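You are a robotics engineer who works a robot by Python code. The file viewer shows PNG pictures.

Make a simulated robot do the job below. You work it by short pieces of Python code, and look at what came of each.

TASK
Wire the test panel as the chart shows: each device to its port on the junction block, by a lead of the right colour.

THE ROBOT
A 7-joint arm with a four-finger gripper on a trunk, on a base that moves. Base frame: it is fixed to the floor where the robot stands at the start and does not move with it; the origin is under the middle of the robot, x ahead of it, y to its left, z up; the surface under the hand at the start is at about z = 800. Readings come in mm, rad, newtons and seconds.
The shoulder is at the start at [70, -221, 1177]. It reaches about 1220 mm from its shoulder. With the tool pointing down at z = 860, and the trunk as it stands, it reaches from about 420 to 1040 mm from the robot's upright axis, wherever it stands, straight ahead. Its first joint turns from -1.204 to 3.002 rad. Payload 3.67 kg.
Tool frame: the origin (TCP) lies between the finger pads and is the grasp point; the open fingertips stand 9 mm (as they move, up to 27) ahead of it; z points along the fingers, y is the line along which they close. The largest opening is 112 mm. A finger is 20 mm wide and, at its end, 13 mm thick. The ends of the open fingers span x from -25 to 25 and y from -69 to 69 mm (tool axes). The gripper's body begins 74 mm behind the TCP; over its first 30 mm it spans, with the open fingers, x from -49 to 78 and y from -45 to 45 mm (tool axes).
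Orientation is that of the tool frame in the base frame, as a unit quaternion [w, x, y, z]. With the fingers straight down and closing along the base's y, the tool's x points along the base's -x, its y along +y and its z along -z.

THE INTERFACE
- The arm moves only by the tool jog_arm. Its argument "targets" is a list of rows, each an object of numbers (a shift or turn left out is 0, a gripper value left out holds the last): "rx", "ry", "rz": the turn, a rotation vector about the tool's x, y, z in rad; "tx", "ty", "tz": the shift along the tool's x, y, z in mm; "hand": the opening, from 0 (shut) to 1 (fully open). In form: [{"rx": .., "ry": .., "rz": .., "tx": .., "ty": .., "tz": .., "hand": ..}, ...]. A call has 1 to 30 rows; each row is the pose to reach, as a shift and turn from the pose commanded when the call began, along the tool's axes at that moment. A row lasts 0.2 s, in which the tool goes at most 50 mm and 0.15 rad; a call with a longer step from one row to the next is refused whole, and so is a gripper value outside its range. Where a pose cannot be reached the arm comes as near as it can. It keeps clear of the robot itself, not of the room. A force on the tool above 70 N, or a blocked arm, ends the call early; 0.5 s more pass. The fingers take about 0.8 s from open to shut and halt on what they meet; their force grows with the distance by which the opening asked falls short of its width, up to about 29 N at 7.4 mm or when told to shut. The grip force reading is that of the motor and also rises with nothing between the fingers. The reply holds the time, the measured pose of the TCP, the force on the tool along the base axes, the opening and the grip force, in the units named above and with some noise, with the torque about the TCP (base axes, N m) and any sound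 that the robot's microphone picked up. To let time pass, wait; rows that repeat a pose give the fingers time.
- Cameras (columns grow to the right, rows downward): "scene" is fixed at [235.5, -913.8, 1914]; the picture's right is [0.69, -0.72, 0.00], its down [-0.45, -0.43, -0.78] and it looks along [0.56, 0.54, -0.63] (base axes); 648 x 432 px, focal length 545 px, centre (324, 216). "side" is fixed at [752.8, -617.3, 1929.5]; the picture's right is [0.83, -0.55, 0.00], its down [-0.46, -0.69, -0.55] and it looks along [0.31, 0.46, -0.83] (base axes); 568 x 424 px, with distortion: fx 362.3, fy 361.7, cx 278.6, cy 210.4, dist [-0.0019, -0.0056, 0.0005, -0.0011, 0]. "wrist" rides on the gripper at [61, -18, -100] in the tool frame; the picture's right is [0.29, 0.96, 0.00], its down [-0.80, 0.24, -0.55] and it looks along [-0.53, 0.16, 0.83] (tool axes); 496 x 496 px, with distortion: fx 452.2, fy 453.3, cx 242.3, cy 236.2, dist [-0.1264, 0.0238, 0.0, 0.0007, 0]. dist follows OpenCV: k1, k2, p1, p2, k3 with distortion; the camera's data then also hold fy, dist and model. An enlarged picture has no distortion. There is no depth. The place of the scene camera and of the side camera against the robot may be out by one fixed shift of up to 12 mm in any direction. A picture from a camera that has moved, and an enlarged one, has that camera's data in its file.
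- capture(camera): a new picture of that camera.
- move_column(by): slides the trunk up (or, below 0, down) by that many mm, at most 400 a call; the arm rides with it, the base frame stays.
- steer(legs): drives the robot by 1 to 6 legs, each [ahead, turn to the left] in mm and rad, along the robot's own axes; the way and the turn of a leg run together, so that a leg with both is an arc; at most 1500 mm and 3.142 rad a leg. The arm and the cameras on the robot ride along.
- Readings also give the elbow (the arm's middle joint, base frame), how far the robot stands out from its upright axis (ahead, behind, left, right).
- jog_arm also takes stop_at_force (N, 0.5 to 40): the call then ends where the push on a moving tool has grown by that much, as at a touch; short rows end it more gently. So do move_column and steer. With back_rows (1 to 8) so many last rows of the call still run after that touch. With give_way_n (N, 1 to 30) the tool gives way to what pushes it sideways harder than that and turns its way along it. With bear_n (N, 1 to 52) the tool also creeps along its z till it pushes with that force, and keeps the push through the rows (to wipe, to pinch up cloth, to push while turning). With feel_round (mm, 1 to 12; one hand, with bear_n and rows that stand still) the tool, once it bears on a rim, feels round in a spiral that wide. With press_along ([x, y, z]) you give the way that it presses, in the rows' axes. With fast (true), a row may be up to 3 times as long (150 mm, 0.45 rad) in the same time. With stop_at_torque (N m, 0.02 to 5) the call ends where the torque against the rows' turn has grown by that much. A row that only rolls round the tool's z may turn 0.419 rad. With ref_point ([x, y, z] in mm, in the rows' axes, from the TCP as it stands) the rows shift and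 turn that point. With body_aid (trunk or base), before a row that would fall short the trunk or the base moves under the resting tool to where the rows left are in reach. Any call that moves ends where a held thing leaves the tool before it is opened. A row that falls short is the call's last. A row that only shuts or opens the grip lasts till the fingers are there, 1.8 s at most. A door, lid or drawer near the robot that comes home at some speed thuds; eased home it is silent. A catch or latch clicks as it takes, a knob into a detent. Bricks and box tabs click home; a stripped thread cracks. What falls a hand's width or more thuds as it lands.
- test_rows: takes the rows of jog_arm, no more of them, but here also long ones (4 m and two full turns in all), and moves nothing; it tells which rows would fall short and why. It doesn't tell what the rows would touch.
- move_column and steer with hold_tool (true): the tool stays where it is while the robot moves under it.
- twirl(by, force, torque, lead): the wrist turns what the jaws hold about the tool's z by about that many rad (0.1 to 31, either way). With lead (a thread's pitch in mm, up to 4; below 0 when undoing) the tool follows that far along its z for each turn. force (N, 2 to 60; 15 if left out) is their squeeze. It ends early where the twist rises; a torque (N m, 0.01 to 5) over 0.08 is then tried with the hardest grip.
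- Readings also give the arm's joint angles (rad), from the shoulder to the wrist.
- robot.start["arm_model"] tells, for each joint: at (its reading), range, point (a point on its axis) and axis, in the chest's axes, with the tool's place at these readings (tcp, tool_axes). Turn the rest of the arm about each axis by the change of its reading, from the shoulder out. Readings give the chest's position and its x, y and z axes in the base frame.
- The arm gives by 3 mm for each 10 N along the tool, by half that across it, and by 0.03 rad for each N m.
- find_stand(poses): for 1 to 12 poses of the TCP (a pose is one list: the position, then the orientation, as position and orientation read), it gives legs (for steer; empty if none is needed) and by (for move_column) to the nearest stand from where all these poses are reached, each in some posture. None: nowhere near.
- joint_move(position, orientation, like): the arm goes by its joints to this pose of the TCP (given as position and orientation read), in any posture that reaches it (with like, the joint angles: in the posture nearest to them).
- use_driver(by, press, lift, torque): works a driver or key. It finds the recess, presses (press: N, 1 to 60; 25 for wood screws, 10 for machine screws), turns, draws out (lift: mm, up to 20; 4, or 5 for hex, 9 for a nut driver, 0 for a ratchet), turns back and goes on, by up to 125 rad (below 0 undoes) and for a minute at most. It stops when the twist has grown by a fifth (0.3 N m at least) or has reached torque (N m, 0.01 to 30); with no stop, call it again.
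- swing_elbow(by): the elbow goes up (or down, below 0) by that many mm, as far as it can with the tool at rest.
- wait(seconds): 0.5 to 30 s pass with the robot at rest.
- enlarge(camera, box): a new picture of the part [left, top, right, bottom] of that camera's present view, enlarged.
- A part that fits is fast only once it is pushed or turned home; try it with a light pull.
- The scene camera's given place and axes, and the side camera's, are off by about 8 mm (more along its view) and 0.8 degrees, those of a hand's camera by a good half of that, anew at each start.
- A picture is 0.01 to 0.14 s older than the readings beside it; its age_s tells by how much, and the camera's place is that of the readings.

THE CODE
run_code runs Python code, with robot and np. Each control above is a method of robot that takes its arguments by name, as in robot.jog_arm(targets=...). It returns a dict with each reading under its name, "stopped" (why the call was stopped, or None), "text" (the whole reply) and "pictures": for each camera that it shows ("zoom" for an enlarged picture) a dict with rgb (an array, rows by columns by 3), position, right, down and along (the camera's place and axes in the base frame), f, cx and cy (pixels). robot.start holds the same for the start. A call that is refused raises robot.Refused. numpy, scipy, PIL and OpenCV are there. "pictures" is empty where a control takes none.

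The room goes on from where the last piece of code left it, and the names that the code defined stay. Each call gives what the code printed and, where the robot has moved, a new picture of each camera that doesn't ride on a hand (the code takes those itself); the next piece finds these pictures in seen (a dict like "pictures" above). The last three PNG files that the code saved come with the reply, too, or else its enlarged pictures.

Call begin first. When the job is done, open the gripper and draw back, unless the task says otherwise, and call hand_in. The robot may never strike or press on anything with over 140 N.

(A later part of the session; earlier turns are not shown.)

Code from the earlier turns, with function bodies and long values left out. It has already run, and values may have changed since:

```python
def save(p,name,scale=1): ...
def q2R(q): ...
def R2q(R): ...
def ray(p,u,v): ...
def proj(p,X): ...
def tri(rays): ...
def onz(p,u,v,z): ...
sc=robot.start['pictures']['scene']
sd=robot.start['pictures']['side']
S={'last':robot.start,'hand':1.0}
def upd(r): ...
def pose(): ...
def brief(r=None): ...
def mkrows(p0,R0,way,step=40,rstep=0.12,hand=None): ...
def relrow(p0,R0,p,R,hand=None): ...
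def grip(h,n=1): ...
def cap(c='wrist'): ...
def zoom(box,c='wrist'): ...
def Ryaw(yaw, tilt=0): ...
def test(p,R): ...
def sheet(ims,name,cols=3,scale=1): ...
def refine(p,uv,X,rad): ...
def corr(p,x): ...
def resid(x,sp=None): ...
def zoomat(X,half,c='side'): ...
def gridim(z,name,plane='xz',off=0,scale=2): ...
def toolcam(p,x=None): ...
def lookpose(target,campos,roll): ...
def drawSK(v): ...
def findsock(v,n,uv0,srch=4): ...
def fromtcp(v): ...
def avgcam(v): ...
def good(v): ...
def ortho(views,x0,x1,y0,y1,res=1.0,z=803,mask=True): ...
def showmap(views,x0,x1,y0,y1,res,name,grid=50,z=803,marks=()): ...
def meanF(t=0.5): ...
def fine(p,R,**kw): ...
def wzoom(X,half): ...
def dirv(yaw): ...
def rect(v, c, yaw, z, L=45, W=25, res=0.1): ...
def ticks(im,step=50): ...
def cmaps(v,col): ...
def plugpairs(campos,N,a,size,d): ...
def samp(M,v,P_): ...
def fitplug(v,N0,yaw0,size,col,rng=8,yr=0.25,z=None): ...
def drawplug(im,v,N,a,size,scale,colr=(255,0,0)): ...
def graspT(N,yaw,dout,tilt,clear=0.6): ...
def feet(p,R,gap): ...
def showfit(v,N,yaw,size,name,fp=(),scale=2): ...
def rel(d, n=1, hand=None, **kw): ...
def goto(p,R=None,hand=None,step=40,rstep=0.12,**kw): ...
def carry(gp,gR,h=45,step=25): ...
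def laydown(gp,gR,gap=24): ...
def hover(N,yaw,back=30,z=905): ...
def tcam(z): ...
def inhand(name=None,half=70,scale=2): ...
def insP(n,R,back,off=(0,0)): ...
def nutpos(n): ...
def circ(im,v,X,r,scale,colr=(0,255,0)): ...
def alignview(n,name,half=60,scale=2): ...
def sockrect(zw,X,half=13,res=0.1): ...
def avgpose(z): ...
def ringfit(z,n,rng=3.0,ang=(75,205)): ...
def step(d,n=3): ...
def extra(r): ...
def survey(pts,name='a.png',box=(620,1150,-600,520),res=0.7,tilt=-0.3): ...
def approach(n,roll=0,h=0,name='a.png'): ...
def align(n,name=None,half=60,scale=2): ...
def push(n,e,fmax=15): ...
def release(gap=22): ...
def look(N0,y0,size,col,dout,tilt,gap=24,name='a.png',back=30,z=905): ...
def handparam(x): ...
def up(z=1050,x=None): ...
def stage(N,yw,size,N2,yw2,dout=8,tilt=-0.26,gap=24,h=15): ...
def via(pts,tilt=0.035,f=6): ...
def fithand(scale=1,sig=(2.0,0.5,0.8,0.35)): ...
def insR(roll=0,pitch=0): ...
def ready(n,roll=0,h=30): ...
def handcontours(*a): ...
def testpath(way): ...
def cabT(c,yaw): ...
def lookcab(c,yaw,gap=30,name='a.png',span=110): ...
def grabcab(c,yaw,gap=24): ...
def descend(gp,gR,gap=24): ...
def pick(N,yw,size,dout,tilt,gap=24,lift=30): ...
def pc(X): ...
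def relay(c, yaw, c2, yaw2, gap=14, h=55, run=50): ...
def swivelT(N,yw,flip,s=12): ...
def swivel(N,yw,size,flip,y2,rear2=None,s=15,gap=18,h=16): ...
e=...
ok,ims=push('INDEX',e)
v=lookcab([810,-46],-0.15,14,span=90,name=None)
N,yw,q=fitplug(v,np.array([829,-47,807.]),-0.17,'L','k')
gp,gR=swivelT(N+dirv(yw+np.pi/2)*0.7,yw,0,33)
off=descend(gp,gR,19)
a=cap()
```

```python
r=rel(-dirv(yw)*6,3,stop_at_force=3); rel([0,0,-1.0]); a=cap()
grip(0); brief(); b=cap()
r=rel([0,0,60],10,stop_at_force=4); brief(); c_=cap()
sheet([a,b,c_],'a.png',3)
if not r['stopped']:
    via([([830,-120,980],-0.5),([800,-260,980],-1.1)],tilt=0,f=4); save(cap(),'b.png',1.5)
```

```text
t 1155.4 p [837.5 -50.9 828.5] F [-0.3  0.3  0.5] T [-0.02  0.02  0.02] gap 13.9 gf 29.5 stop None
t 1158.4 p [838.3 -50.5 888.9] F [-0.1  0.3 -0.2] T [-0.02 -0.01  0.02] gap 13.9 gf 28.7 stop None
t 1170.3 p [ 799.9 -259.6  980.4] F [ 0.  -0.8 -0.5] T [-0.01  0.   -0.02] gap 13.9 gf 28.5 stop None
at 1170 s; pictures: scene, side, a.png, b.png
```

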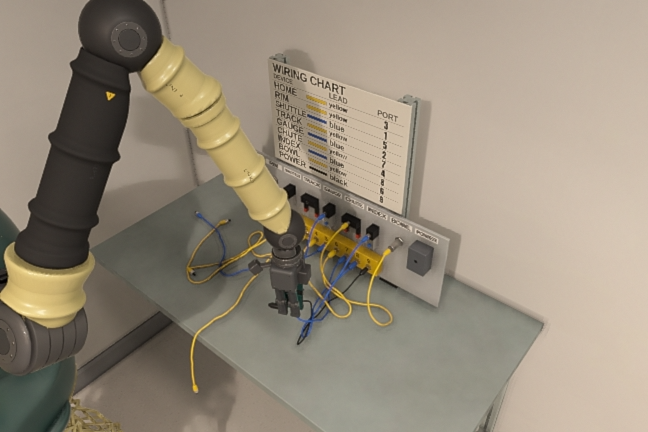

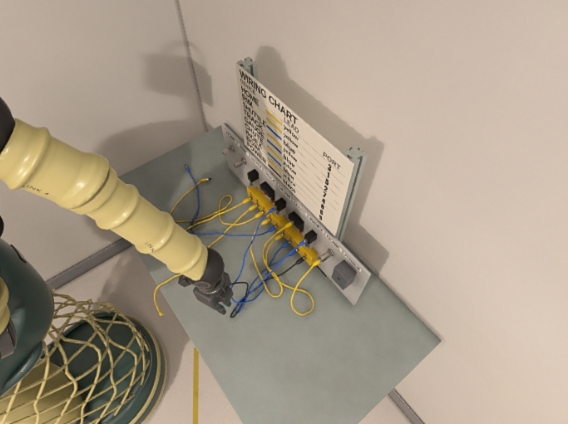

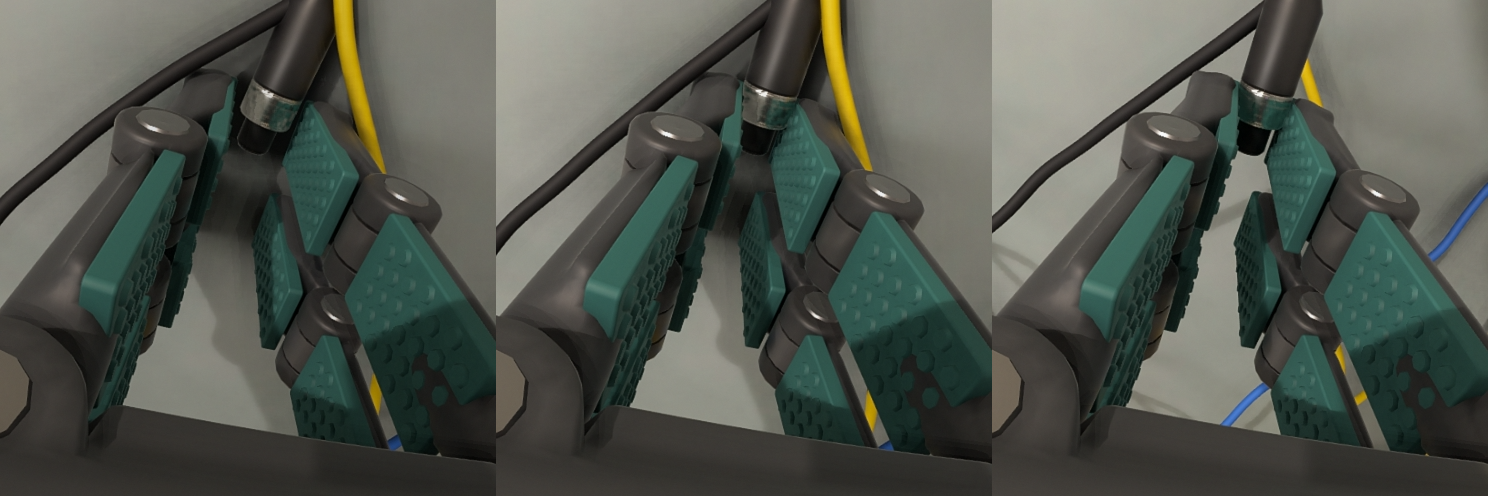

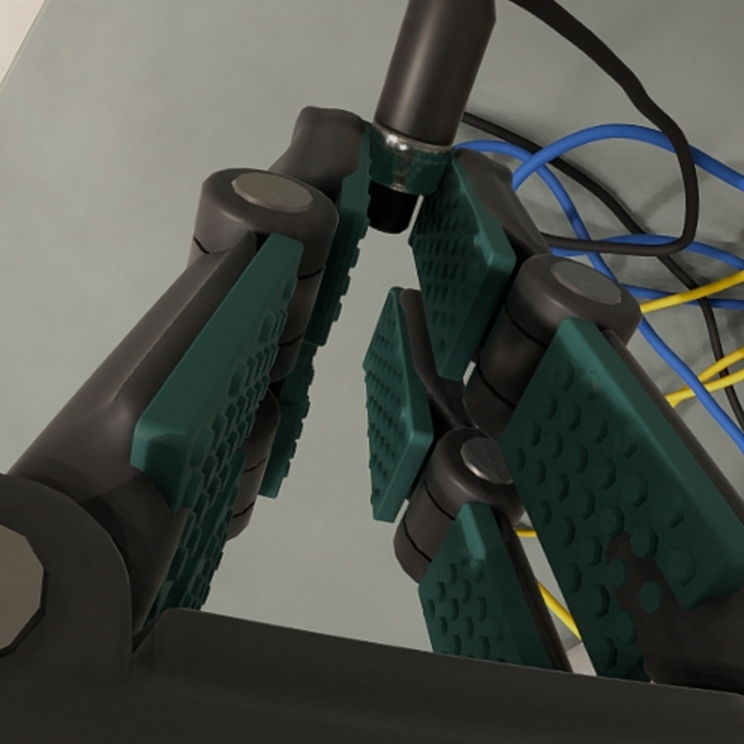

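```python
via([([810,-420,940],-1.6),([830,-520,870],-1.8)],tilt=0,f=3); print(meanF())
save(cap(),'a.png',1.5); save(zoomat([880,-330,820],60,'scene'),'b.png',2)
```

```text
t 1184.8 p [ 832.  -519.1  867.3] F [ 0.6  0.9 -0.4] T [-0.01  0.    0.01] gap 13.9 gf 28.9 stop None
[ 0.04  0.22 -0.14]
at 1185 s; pictures: scene, side, a.png, b.png
```

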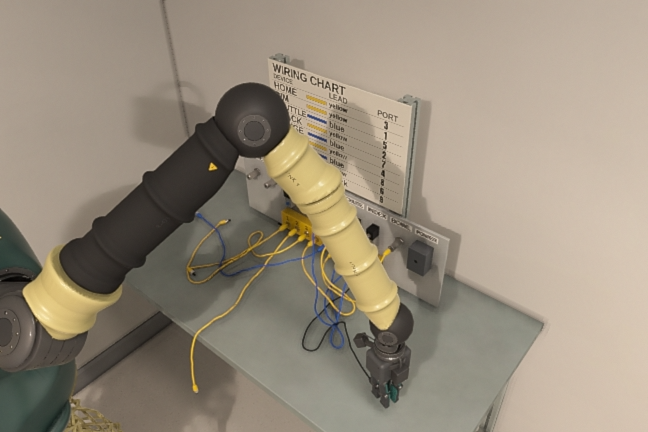

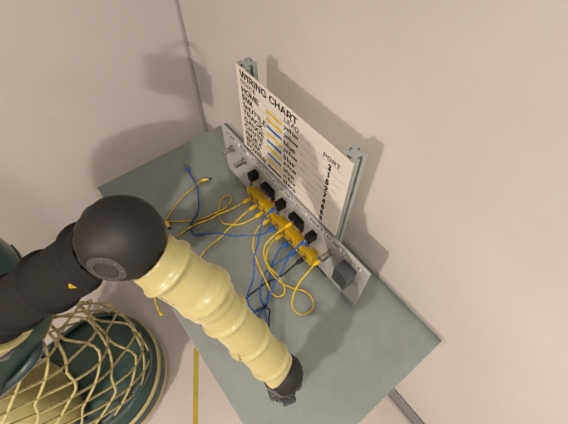

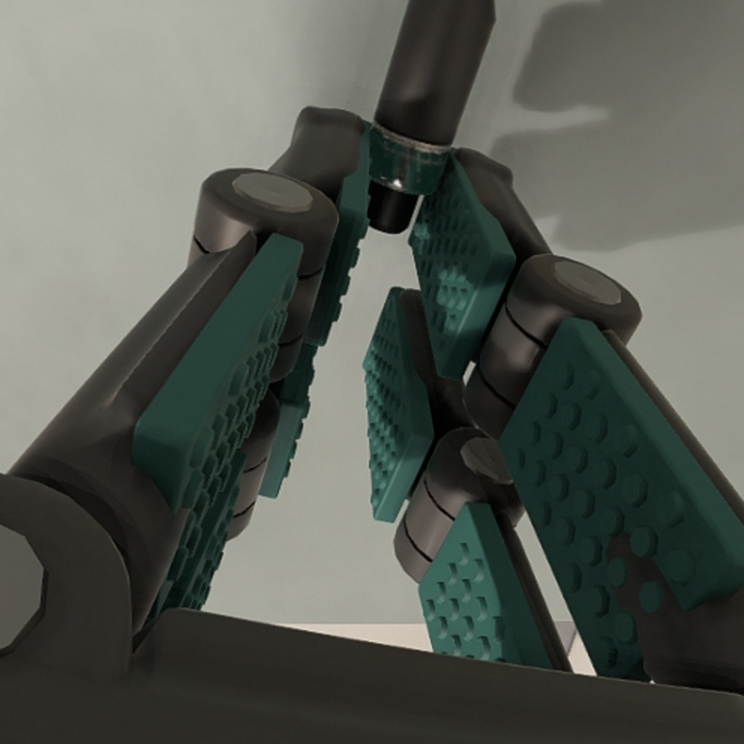

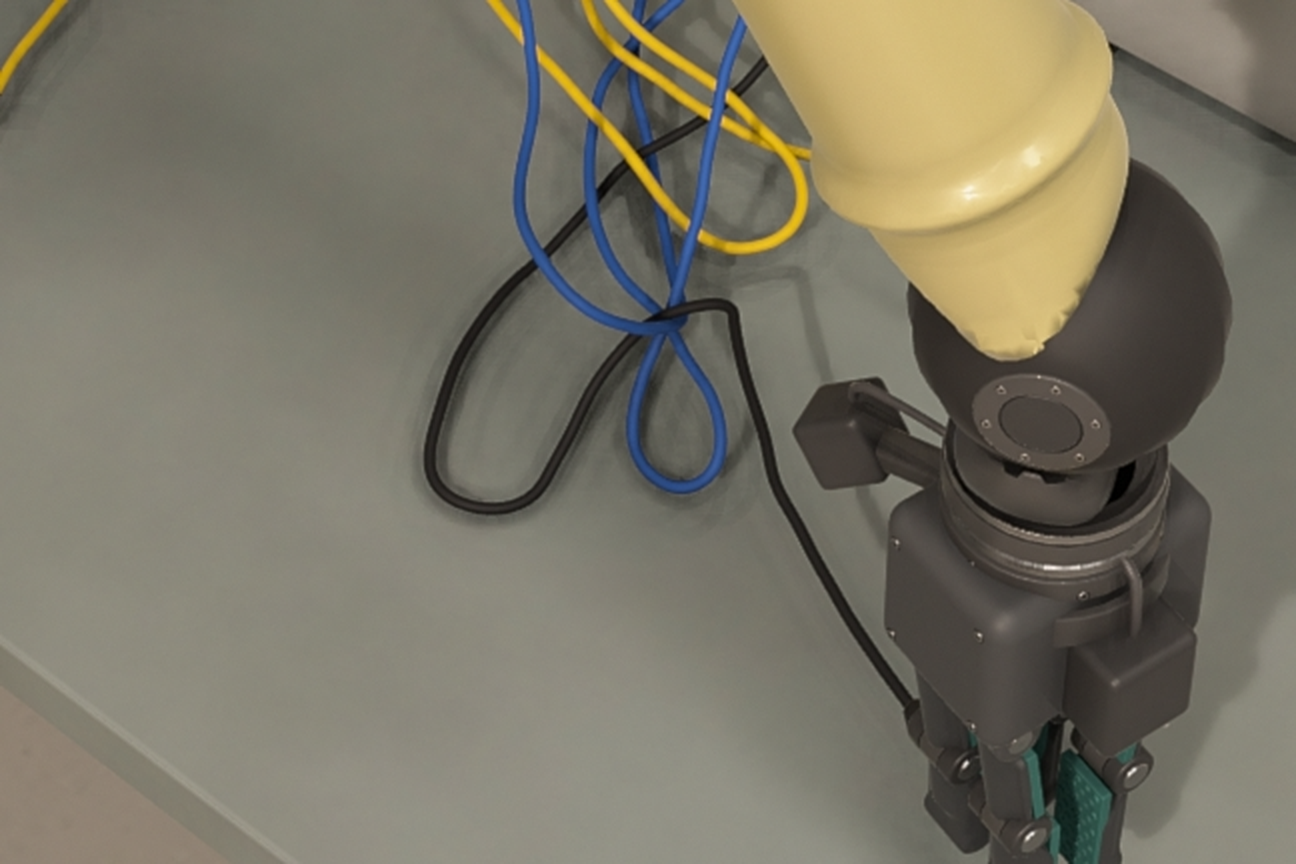

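```python
goto([832,-512,840],Ryaw(-1.8,0),step=6)
r=goto([832,-510,824],Ryaw(-1.8,0),step=3,stop_at_force=2.5); brief()
grip(22/112,2); rel([0,0,45],5)
N0=np.array([832,-510,807.])-dirv(-1.8)*17
v=hover(N0,-1.8,55)
N,yw,q=fitplug(v,N0,-1.8,'L','k',rng=16,yr=0.25); print(N,yw,q,S['last']['joint angles'],S['last']['elbow'])
showfit(v,N,yw,'L','a.png',feet(*graspT(N,yw,14,0.02),26));
```

```text
t 1188.5 p [ 831.6 -508.9  827.8] F [ 0.2  0.9 -0.1] T [ 0.02  0.03 -0.01] gap 13.7 gf 28.6 stop stopped in row 6: the force on the tool changed by as much as was asked; the commanded pose now lies on the row's line, as far along as the tool got
[ 855.33 -499.74  807.2 ] -2.2633736549117964 1.4237529718897825e-08 [2.452, 0.326, -0.719, 2.004, 0.532, -0.478, 0.789] [700.2, -235.5, 1539.4]
at 1195 s; pictures: scene, side, a.png
```

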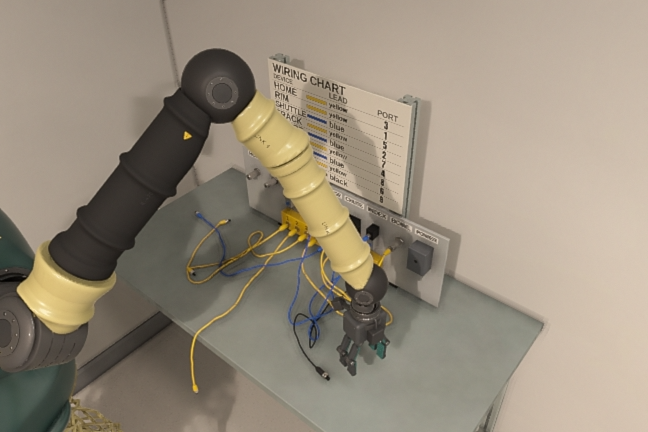

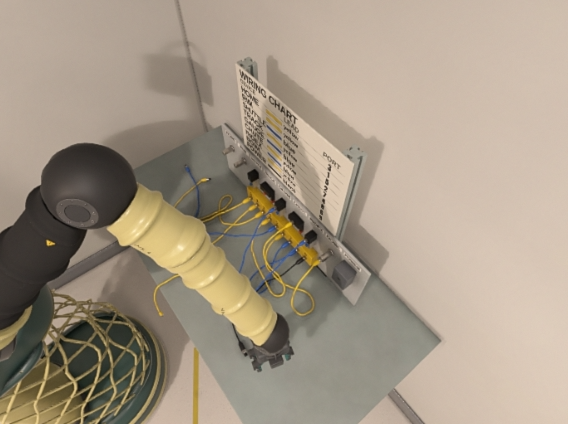

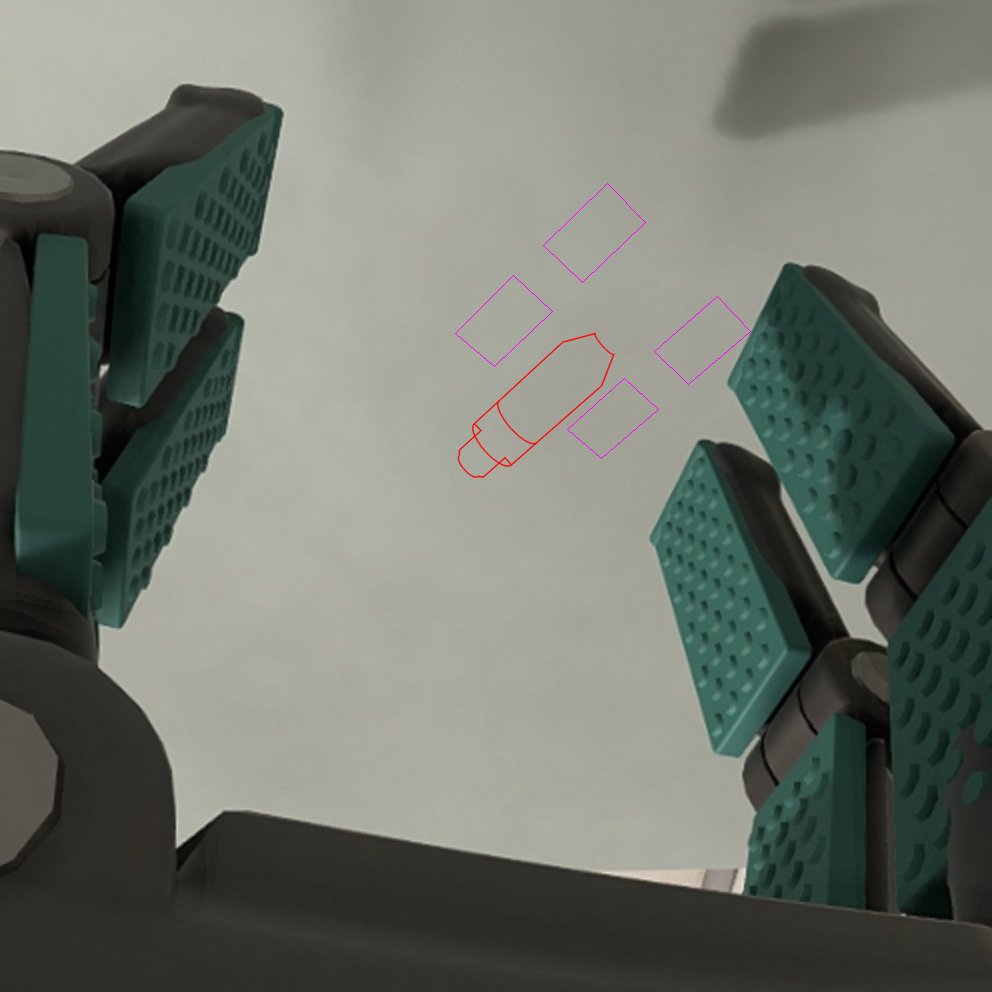

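```python
goto([810,-370,980],Ryaw(-1.7,0),hand=1)
v=lookcab([800,-340],-1.7,14,span=120)
```

```text
at 1198 s; pictures: scene, side, a.png
```

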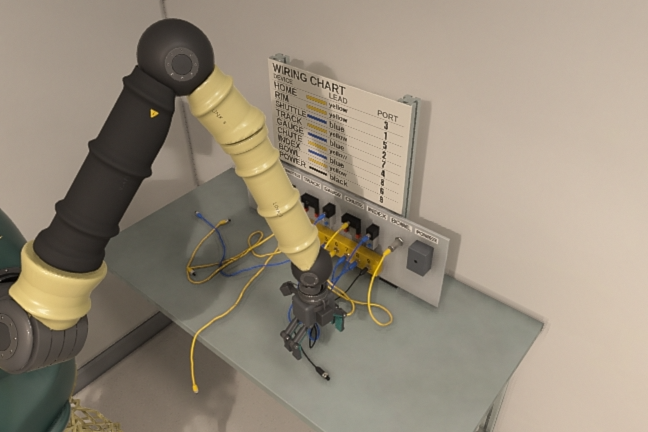

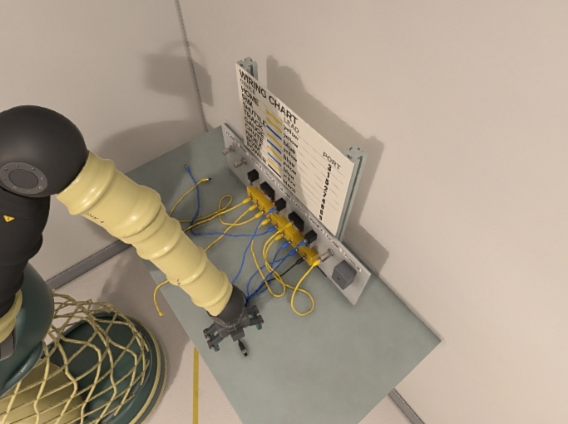

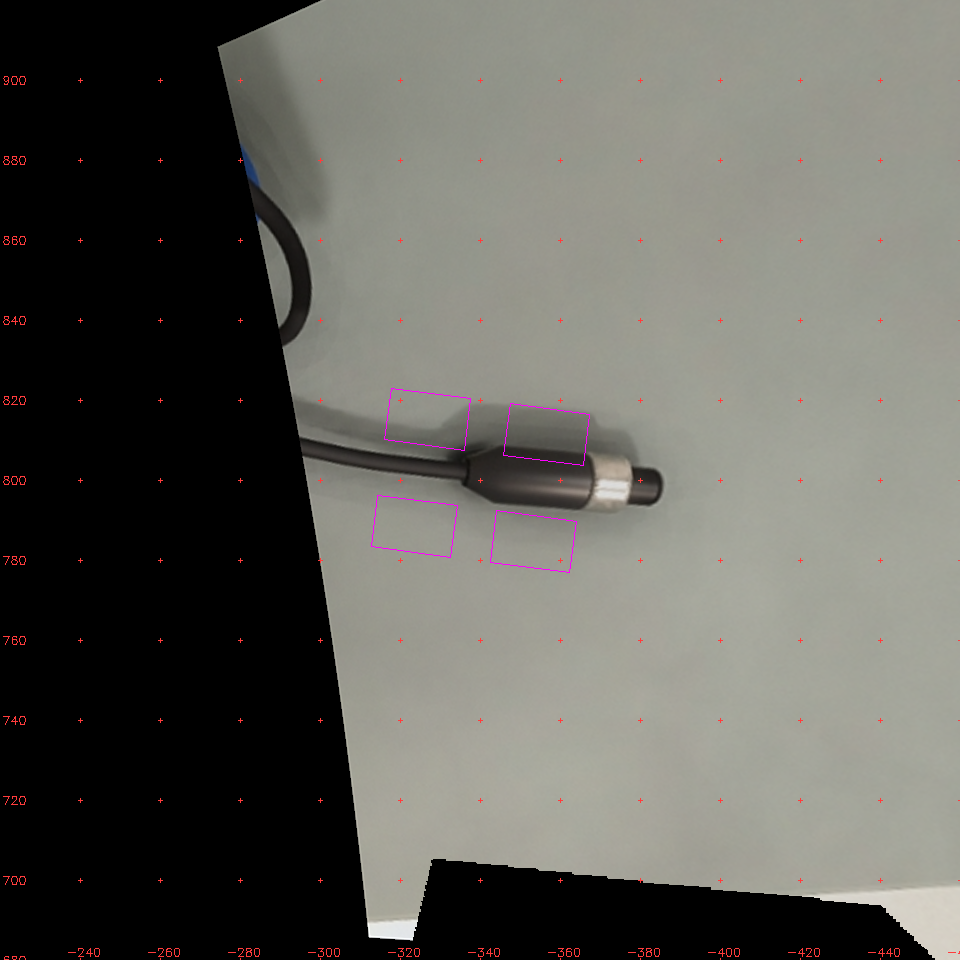

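```python
N,yw,q=fitplug(v,np.array([799,-376,807.]),-1.65,'L','k'); print(N,yw,q)
e=None
if q>0.4 and pick(N,yw,'L',13,0.02,gap=26,lift=50):
    if via([([850,-370,990],-1.0),([960,-390,1010],-0.2)],tilt=0.02,f=4):
        print(meanF()); e=ready('POWER',0,0)
print(S['last']['elbow'])
```

```text
[ 798.72 -372.32  807.2 ] -1.6568232489750323 0.7012701549157051
down: off [-0.5   0.06 -0.37] F [0.3, -0.4, 1.3] touch
t 1203.2 p [ 801.5 -334.4  827.5] F [-0.4 -0.2  0.4] T [ 0.01  0.   -0.01] gap 14.0 gf 28.7 stop None
t 1204.8 p [ 801.  -333.9  877.1] F [-0.2 -0.1  0.1] T [0.01 0.   0.02] gap 14.0 gf 29.0 stop None
t 1215.8 p [ 957.8 -388.8 1007.7] F [0.2 0.5 0.3] T [ 0.   -0.01 -0.02] gap 14.0 gf 29.4 stop None
[ 0.17  0.06 -0.36]
F [0.1  0.01 0.1 ] [-13.57   1.24   0.85] [2.484, 0.478, -0.347, 1.559, -0.173, -0.792, -0.291]
in hand [-0.99 -0.02  0.3   0.06] [-37.14  -0.21  21.08] [-99.97  -0.87   2.16] -2.94
socket vs model [0.   0.35 0.81] nose->socket [ 6.33 -0.03 -0.02] q 1.65
[691.2, -303.1, 1523.2]
at 1223 s; pictures: scene, side, a.png
```

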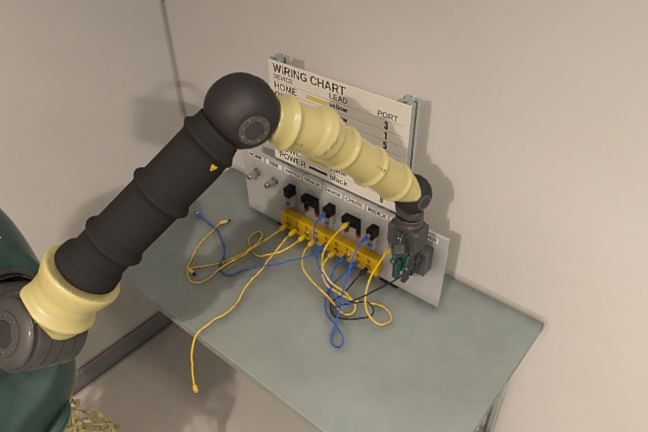

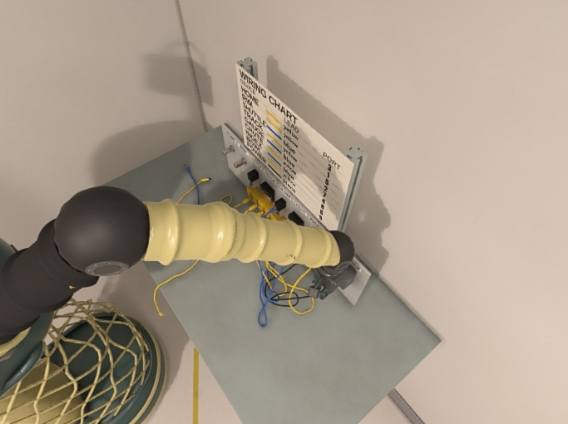

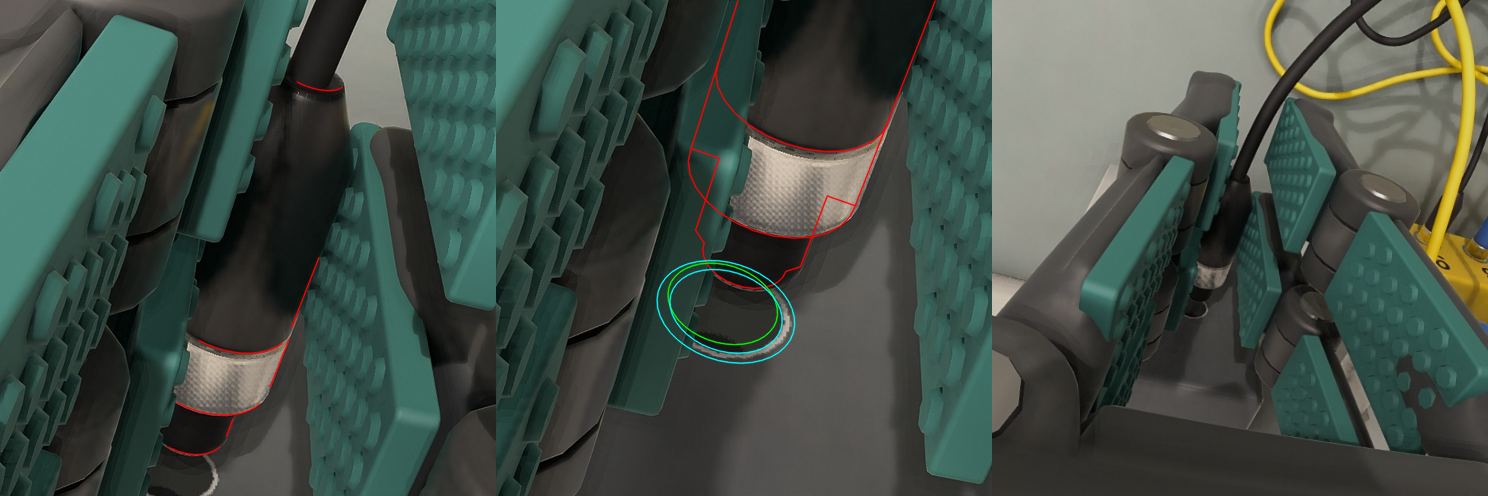

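```python
ok,ims=push('POWER',e); sheet(ims,'b.png',3)
if ok:
    release(22); goto([900,-300,1130],Ryaw(0,0),step=20)
    TV=survey([[790,-30,1140],[820,250,1140]],box=(620,1150,-280,500),res=0.55,tilt=-0.32,name='a.png'); print(S['last']['joint angles'],S['last']['elbow'])
```

```text
socket vs model [ 0.    0.36 -0.42] nose->socket [ 4.1   0.38 -0.66] q 1.67
-9.4:0/-0/0 | -8.8:-0/-0/-0 | -7.8:-2/-1/1 | -7.3:-3/-1/0 | -5.7:-4/0/-0 | -5.4:-6/-0/-0 | -5.3:-8/1/1 | -3.9:-10/-0/1 | -0.8:-10/-1/1 | 0.5:-9/-1/1 snap | 1.0:-10/0/1 | 0.9:-15/-2/2
pull 1.0:-10/-2/1 | 0.9:-6/-2/1 | 0.9:-4/-0/-2 | 0.9:1/-1/-1 | 0.9:4/-1/-1
held True [-0.18 -0.72 -0.65]
t 1242.1 p [1030.6 -391.4 1054. ] F [-0.6  0.4 -0.8] T [ 0.01  0.02 -0.02] gap 21.6 gf 0.1 stop None
[2.704, -0.161, 0.325, 1.801, 0.253, -1.115, 0.644] [559.8, 19.1, 1633.2]
at 1251 s; pictures: scene, side, b.png, a.png
```

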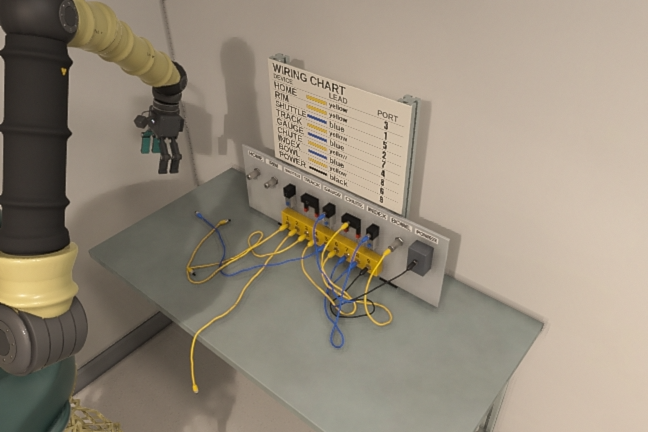

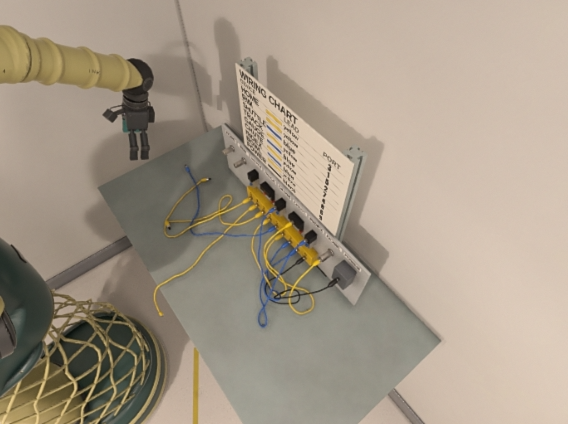

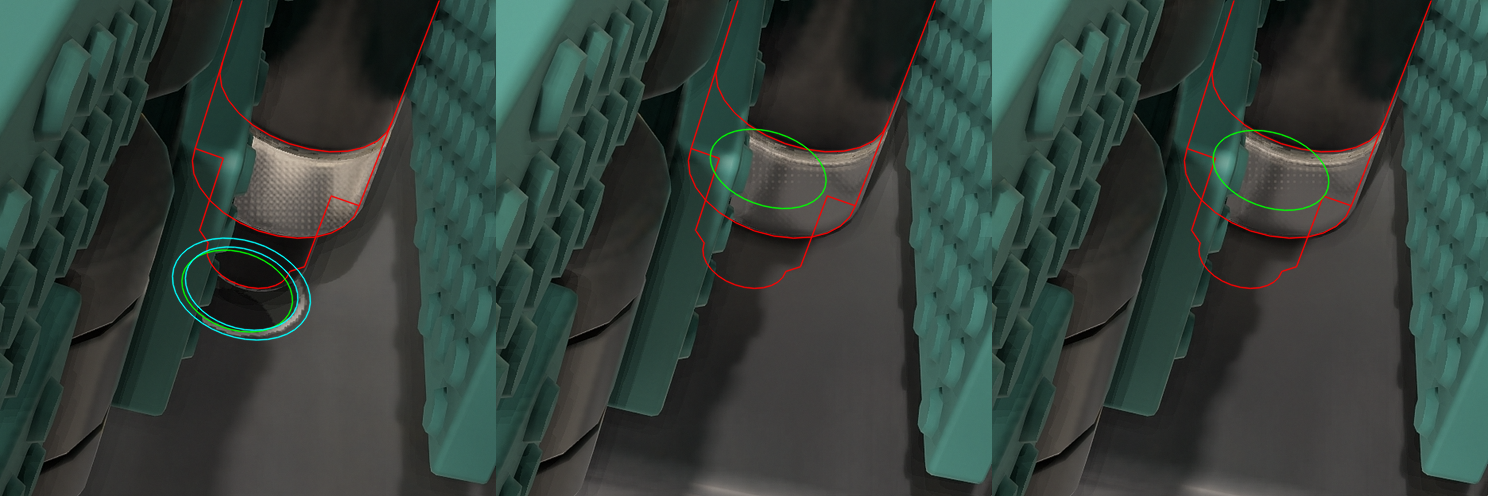

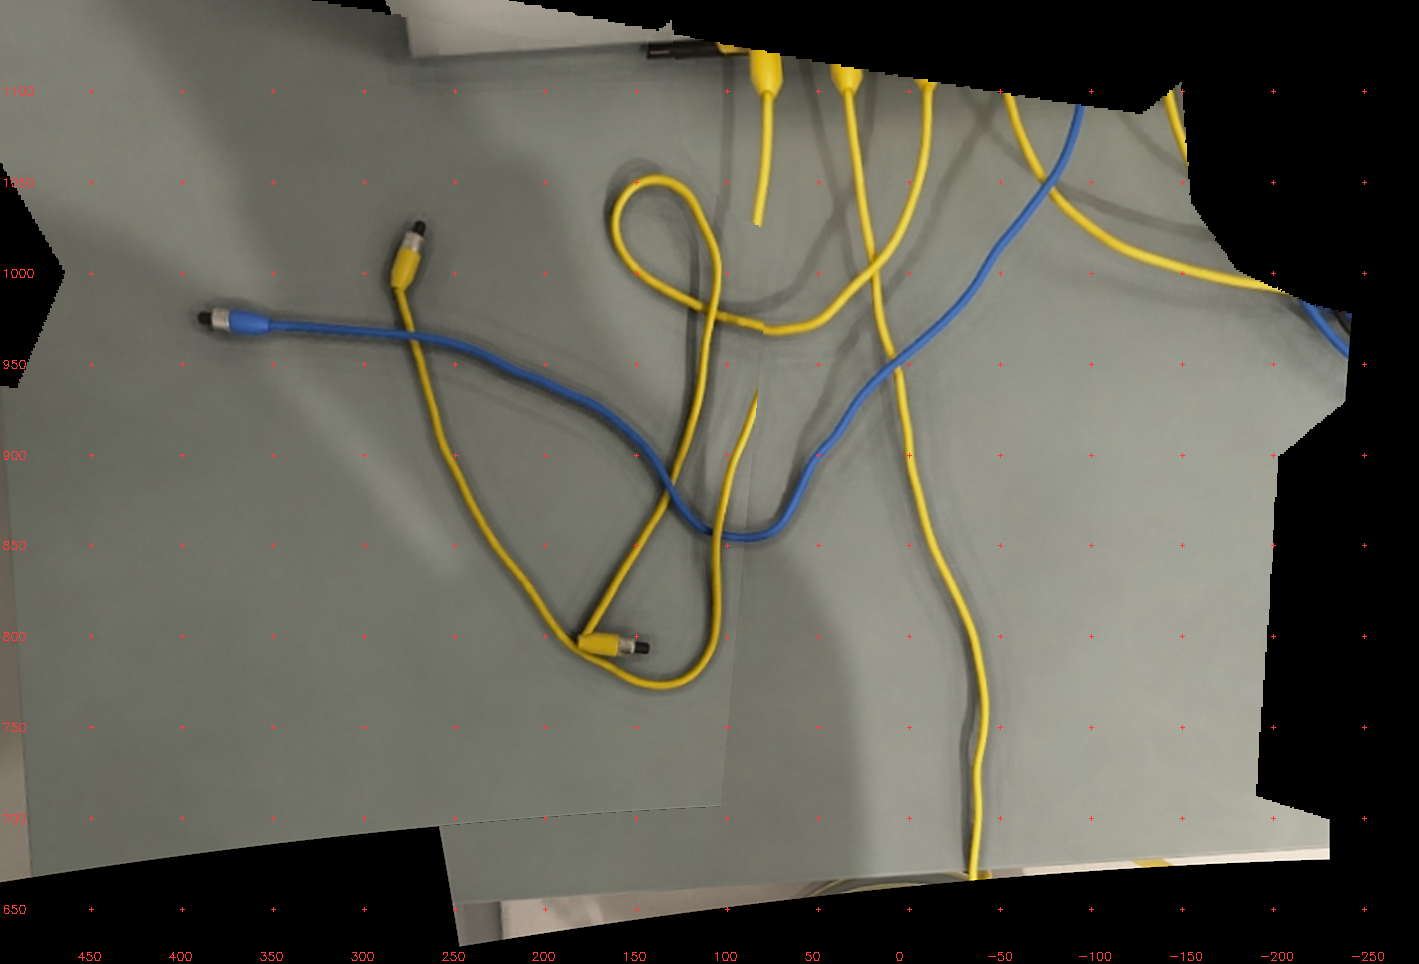

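```python
goto([760,0,1020],Ryaw(0,0),hand=1)
v=lookcab([712,-36],0.0,22,span=80); print(S['last']['joint angles'],S['last']['elbow'])
gp,gR=cabT([712,-36],0.0)
print(testpath([(gp,gR),([740,-45,950],Ryaw(0,-0.25)),([780,-55,1070],Ryaw(0,-0.45)),([810,-160,1040],Ryaw(1.2,-0.45)),([800,-160,840],Ryaw(1.2,0))]))
```

```text
[2.625, -0.009, 0.016, 2.51, -0.047, -0.122, 0.283] [620.3, -56.7, 1619.0]
every row is in reach
at 1255 s; pictures: scene, side, a.png
```

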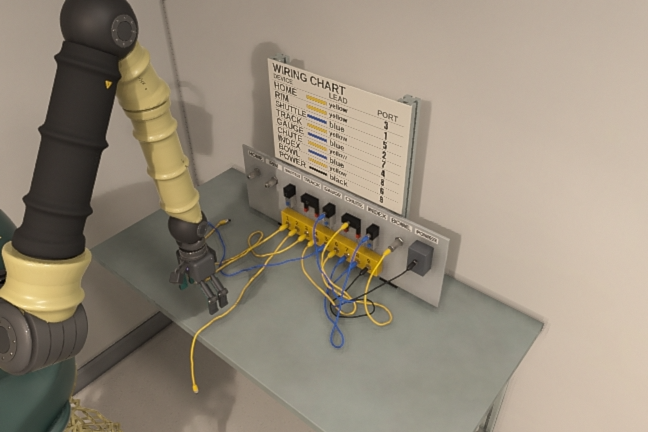

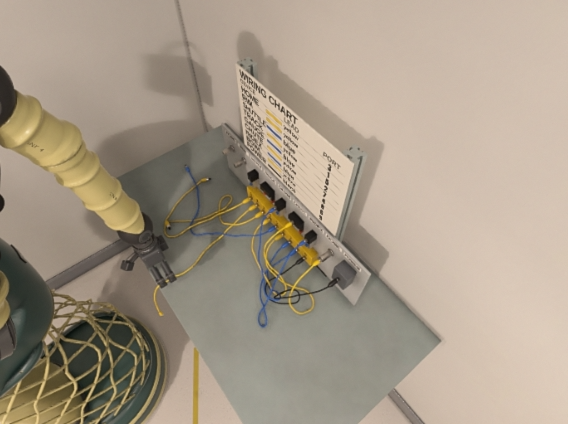

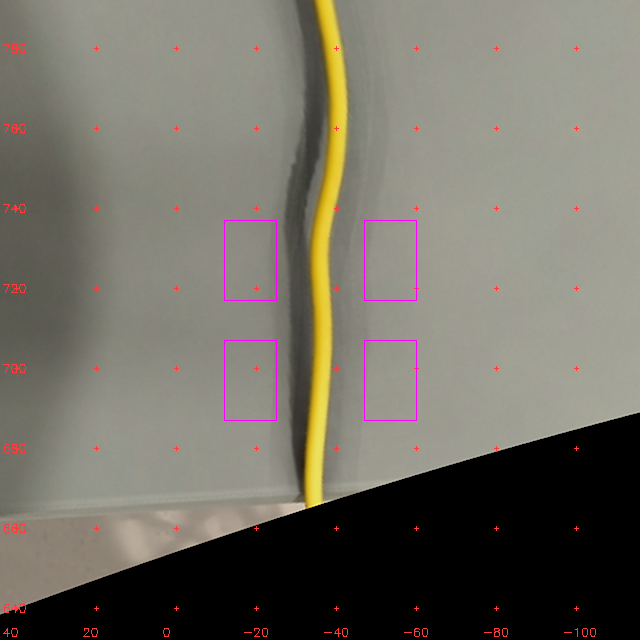

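```python
import inspect
print(brief() if 'brief' in globals() else None)
```

```text
t 1255.5 p [707.4 -37.2 924.3] F [ 0.4  0.2 -0.9] T [-0.01  0.04 -0.02] gap 111.9 gf 0.1 stop None
None
at 1255 s; pictures: none, as the robot has not moved
```

```python
v=lookcab([712,-36],0.0,22,'a.png',110)
save(v['rgb'],'b.png') if 'save' in globals() else None
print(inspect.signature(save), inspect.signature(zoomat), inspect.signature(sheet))
```

```text
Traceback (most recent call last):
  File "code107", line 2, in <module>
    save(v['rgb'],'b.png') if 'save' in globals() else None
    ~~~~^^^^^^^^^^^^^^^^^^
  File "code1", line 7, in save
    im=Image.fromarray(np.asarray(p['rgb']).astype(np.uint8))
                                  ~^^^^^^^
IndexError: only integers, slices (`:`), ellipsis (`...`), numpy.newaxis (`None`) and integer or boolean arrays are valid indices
at 1257 s; pictures: scene, side, a.png
```

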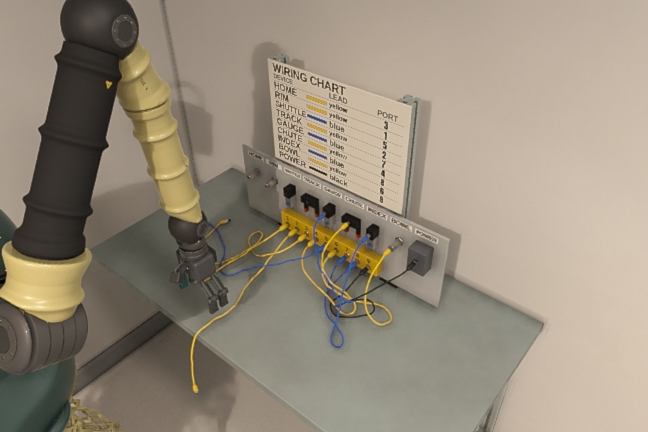

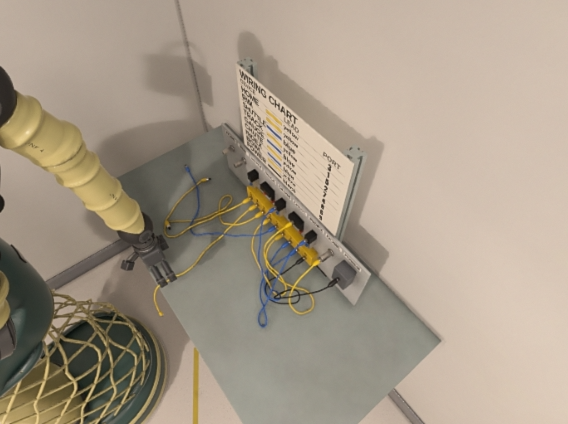

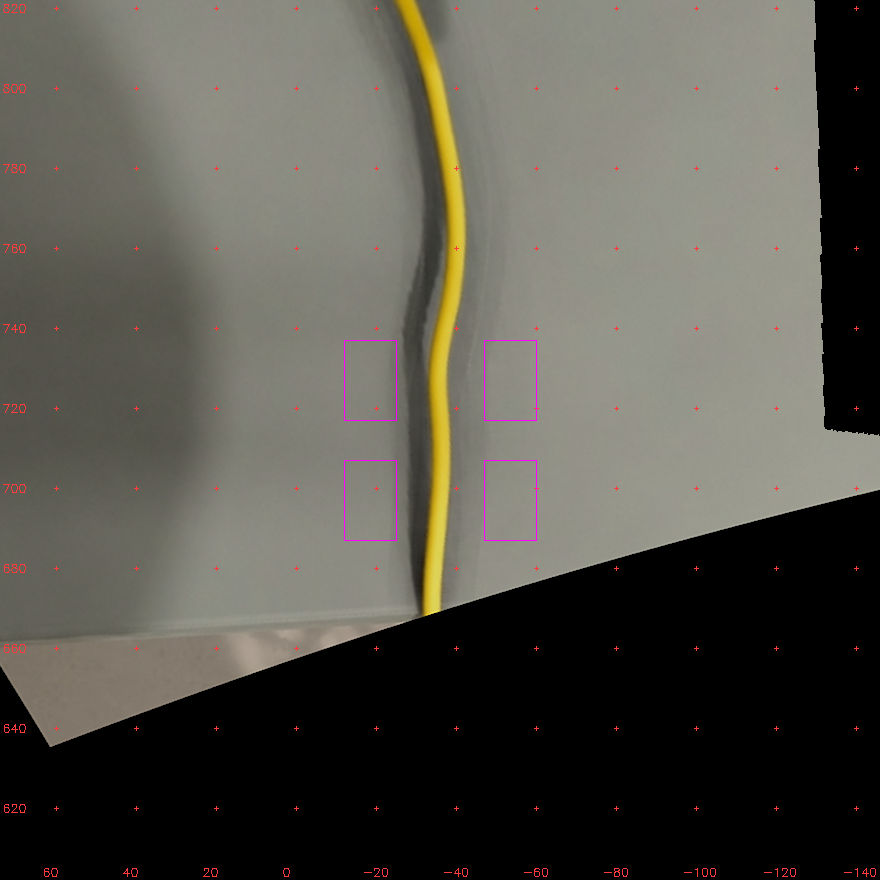

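```python
ok=grabcab([712,-36],0.0,22); print(ok)
if ok:
    r=goto([725,-40,880],Ryaw(0,-0.1),step=5,rstep=0.06,stop_at_force=3); brief()
    if not r['stopped']:
        r=goto([740,-45,950],Ryaw(0,-0.25),step=5,rstep=0.06,stop_at_force=3); brief()
```

```text
down: off [1.46 1.1  0.07] F [0.2, 0.2, -0.1] touch
t 1262.0 p [714.2 -34.7 826.8] F [-0.5 -0.3 -1.1] T [ 0.02 -0.01  0.03] gap 3.7 gf 28.6 stop None
True
t 1264.6 p [723.6 -42.3 879.7] F [0.5 1.  0.1] T [ 0.03 -0.02  0.03] gap 3.7 gf 28.7 stop None
t 1268.1 p [739.8 -43.1 950.3] F [ 0.1 -0.3 -0.6] T [-0.02  0.01  0.  ] gap 3.7 gf 29.3 stop None
at 1268 s; pictures: scene, side
```

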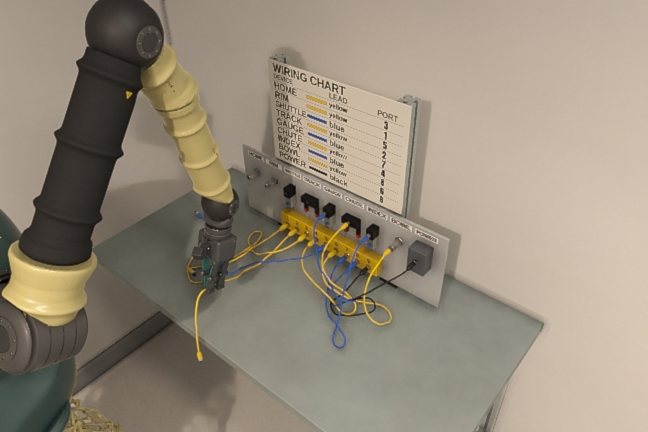

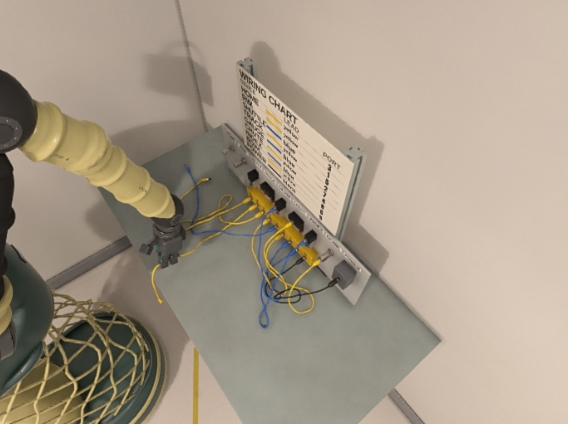

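```python
r=goto([780,-55,1070],Ryaw(0,-0.45),step=5,rstep=0.06,stop_at_force=3); brief()
upd(robot.wait(seconds=1.0))
vs=cap('side') if 'camera' in inspect.signature(cap).parameters or len(inspect.signature(cap).parameters)>0 else None
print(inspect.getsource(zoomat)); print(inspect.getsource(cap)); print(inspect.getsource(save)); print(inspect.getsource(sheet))
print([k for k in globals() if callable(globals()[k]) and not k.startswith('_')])
```

```text
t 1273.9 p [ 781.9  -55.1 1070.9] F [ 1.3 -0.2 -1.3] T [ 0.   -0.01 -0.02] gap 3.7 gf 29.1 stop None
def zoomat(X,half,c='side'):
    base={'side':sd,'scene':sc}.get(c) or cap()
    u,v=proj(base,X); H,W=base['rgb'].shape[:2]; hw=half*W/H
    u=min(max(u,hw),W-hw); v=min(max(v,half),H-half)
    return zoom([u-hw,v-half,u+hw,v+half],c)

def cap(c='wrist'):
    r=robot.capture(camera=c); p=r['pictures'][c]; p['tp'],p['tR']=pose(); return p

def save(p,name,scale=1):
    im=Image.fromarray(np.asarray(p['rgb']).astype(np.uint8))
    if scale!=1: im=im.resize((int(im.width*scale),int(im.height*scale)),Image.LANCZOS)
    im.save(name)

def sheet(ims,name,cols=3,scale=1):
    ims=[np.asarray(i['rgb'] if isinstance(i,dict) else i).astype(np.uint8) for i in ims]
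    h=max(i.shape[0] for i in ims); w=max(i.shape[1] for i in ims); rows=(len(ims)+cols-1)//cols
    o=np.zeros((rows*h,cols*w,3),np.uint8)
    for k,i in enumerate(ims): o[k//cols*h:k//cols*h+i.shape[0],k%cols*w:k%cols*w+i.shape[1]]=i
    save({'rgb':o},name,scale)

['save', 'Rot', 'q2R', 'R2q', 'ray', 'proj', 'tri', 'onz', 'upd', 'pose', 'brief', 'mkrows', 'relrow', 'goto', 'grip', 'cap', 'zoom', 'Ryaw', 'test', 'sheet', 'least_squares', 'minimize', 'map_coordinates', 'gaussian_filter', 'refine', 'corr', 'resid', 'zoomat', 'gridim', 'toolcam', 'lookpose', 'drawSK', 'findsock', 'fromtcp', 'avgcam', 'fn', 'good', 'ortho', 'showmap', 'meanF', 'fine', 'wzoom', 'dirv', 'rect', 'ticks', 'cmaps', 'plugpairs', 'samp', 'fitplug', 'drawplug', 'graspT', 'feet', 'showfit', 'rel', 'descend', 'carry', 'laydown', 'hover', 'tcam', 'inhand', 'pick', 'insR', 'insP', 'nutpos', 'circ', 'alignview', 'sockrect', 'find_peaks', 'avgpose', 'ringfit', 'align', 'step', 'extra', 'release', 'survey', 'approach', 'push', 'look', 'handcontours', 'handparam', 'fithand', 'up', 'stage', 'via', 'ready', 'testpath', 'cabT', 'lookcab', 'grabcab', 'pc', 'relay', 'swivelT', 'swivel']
at 1275 s; pictures: scene, side
```

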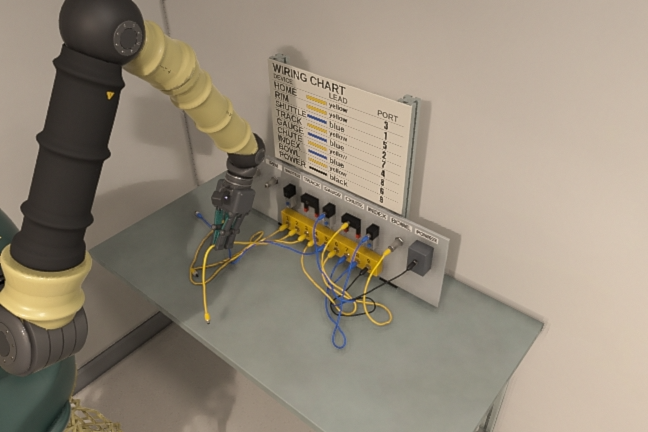

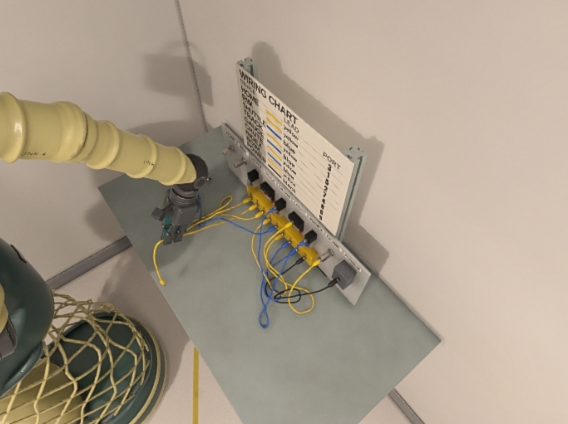

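```python
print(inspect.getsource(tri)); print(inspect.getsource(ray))
print(tri([(sc,208,322),(sd,163,285)]) if True else None)
```

```text
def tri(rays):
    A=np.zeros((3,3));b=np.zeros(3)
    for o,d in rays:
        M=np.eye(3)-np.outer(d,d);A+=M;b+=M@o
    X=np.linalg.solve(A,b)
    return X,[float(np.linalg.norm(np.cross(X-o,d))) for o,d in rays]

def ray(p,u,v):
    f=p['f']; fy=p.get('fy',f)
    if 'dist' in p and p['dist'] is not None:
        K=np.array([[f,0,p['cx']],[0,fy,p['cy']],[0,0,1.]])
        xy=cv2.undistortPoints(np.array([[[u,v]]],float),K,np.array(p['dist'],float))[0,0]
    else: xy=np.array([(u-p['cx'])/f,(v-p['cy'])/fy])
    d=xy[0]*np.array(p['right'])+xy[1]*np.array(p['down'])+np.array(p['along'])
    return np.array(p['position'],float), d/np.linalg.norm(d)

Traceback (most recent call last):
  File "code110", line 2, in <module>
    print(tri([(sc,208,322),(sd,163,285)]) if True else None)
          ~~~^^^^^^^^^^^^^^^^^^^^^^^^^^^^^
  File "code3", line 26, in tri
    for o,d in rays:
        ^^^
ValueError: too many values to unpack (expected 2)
at 1275 s; pictures: none, as the robot has not moved
```

```python
print(tri([ray(sc,208,322),ray(sd,163,285)]))
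```

```text
(array([692.43, -52.92, 828.31]), [8.471721588453908, 8.471721588453905])
at 1275 s; pictures: none, as the robot has not moved
```

```python
print(testpath([([800,-100,1070],Ryaw(0.7,-0.45)),([815,-140,1062],Ryaw(1.35,-0.45)),([815,-120,980],Ryaw(1.35,-0.3)),([810,-70,840],Ryaw(1.35,0))]))
for p,y in [([800,-100,1070],0.7),([815,-140,1062],1.35)]:
    r=goto(p,Ryaw(y,-0.45),step=5,rstep=0.06,stop_at_force=3); brief()
    if r['stopped']: break
upd(robot.wait(seconds=1.0))
```

```text
every row is in reach
t 1277.8 p [ 799.6 -100.  1069.9] F [ 0.2  0.3 -0.1] T [ 0.02 -0.02  0.  ] gap 3.7 gf 28.8 stop None
t 1280.5 p [ 816.  -139.2 1061.3] F [ 2.1  0.6 -1.9] T [ 0.01 -0.05 -0.04] gap 3.7 gf 28.7 stop None
at 1282 s; pictures: scene, side
```

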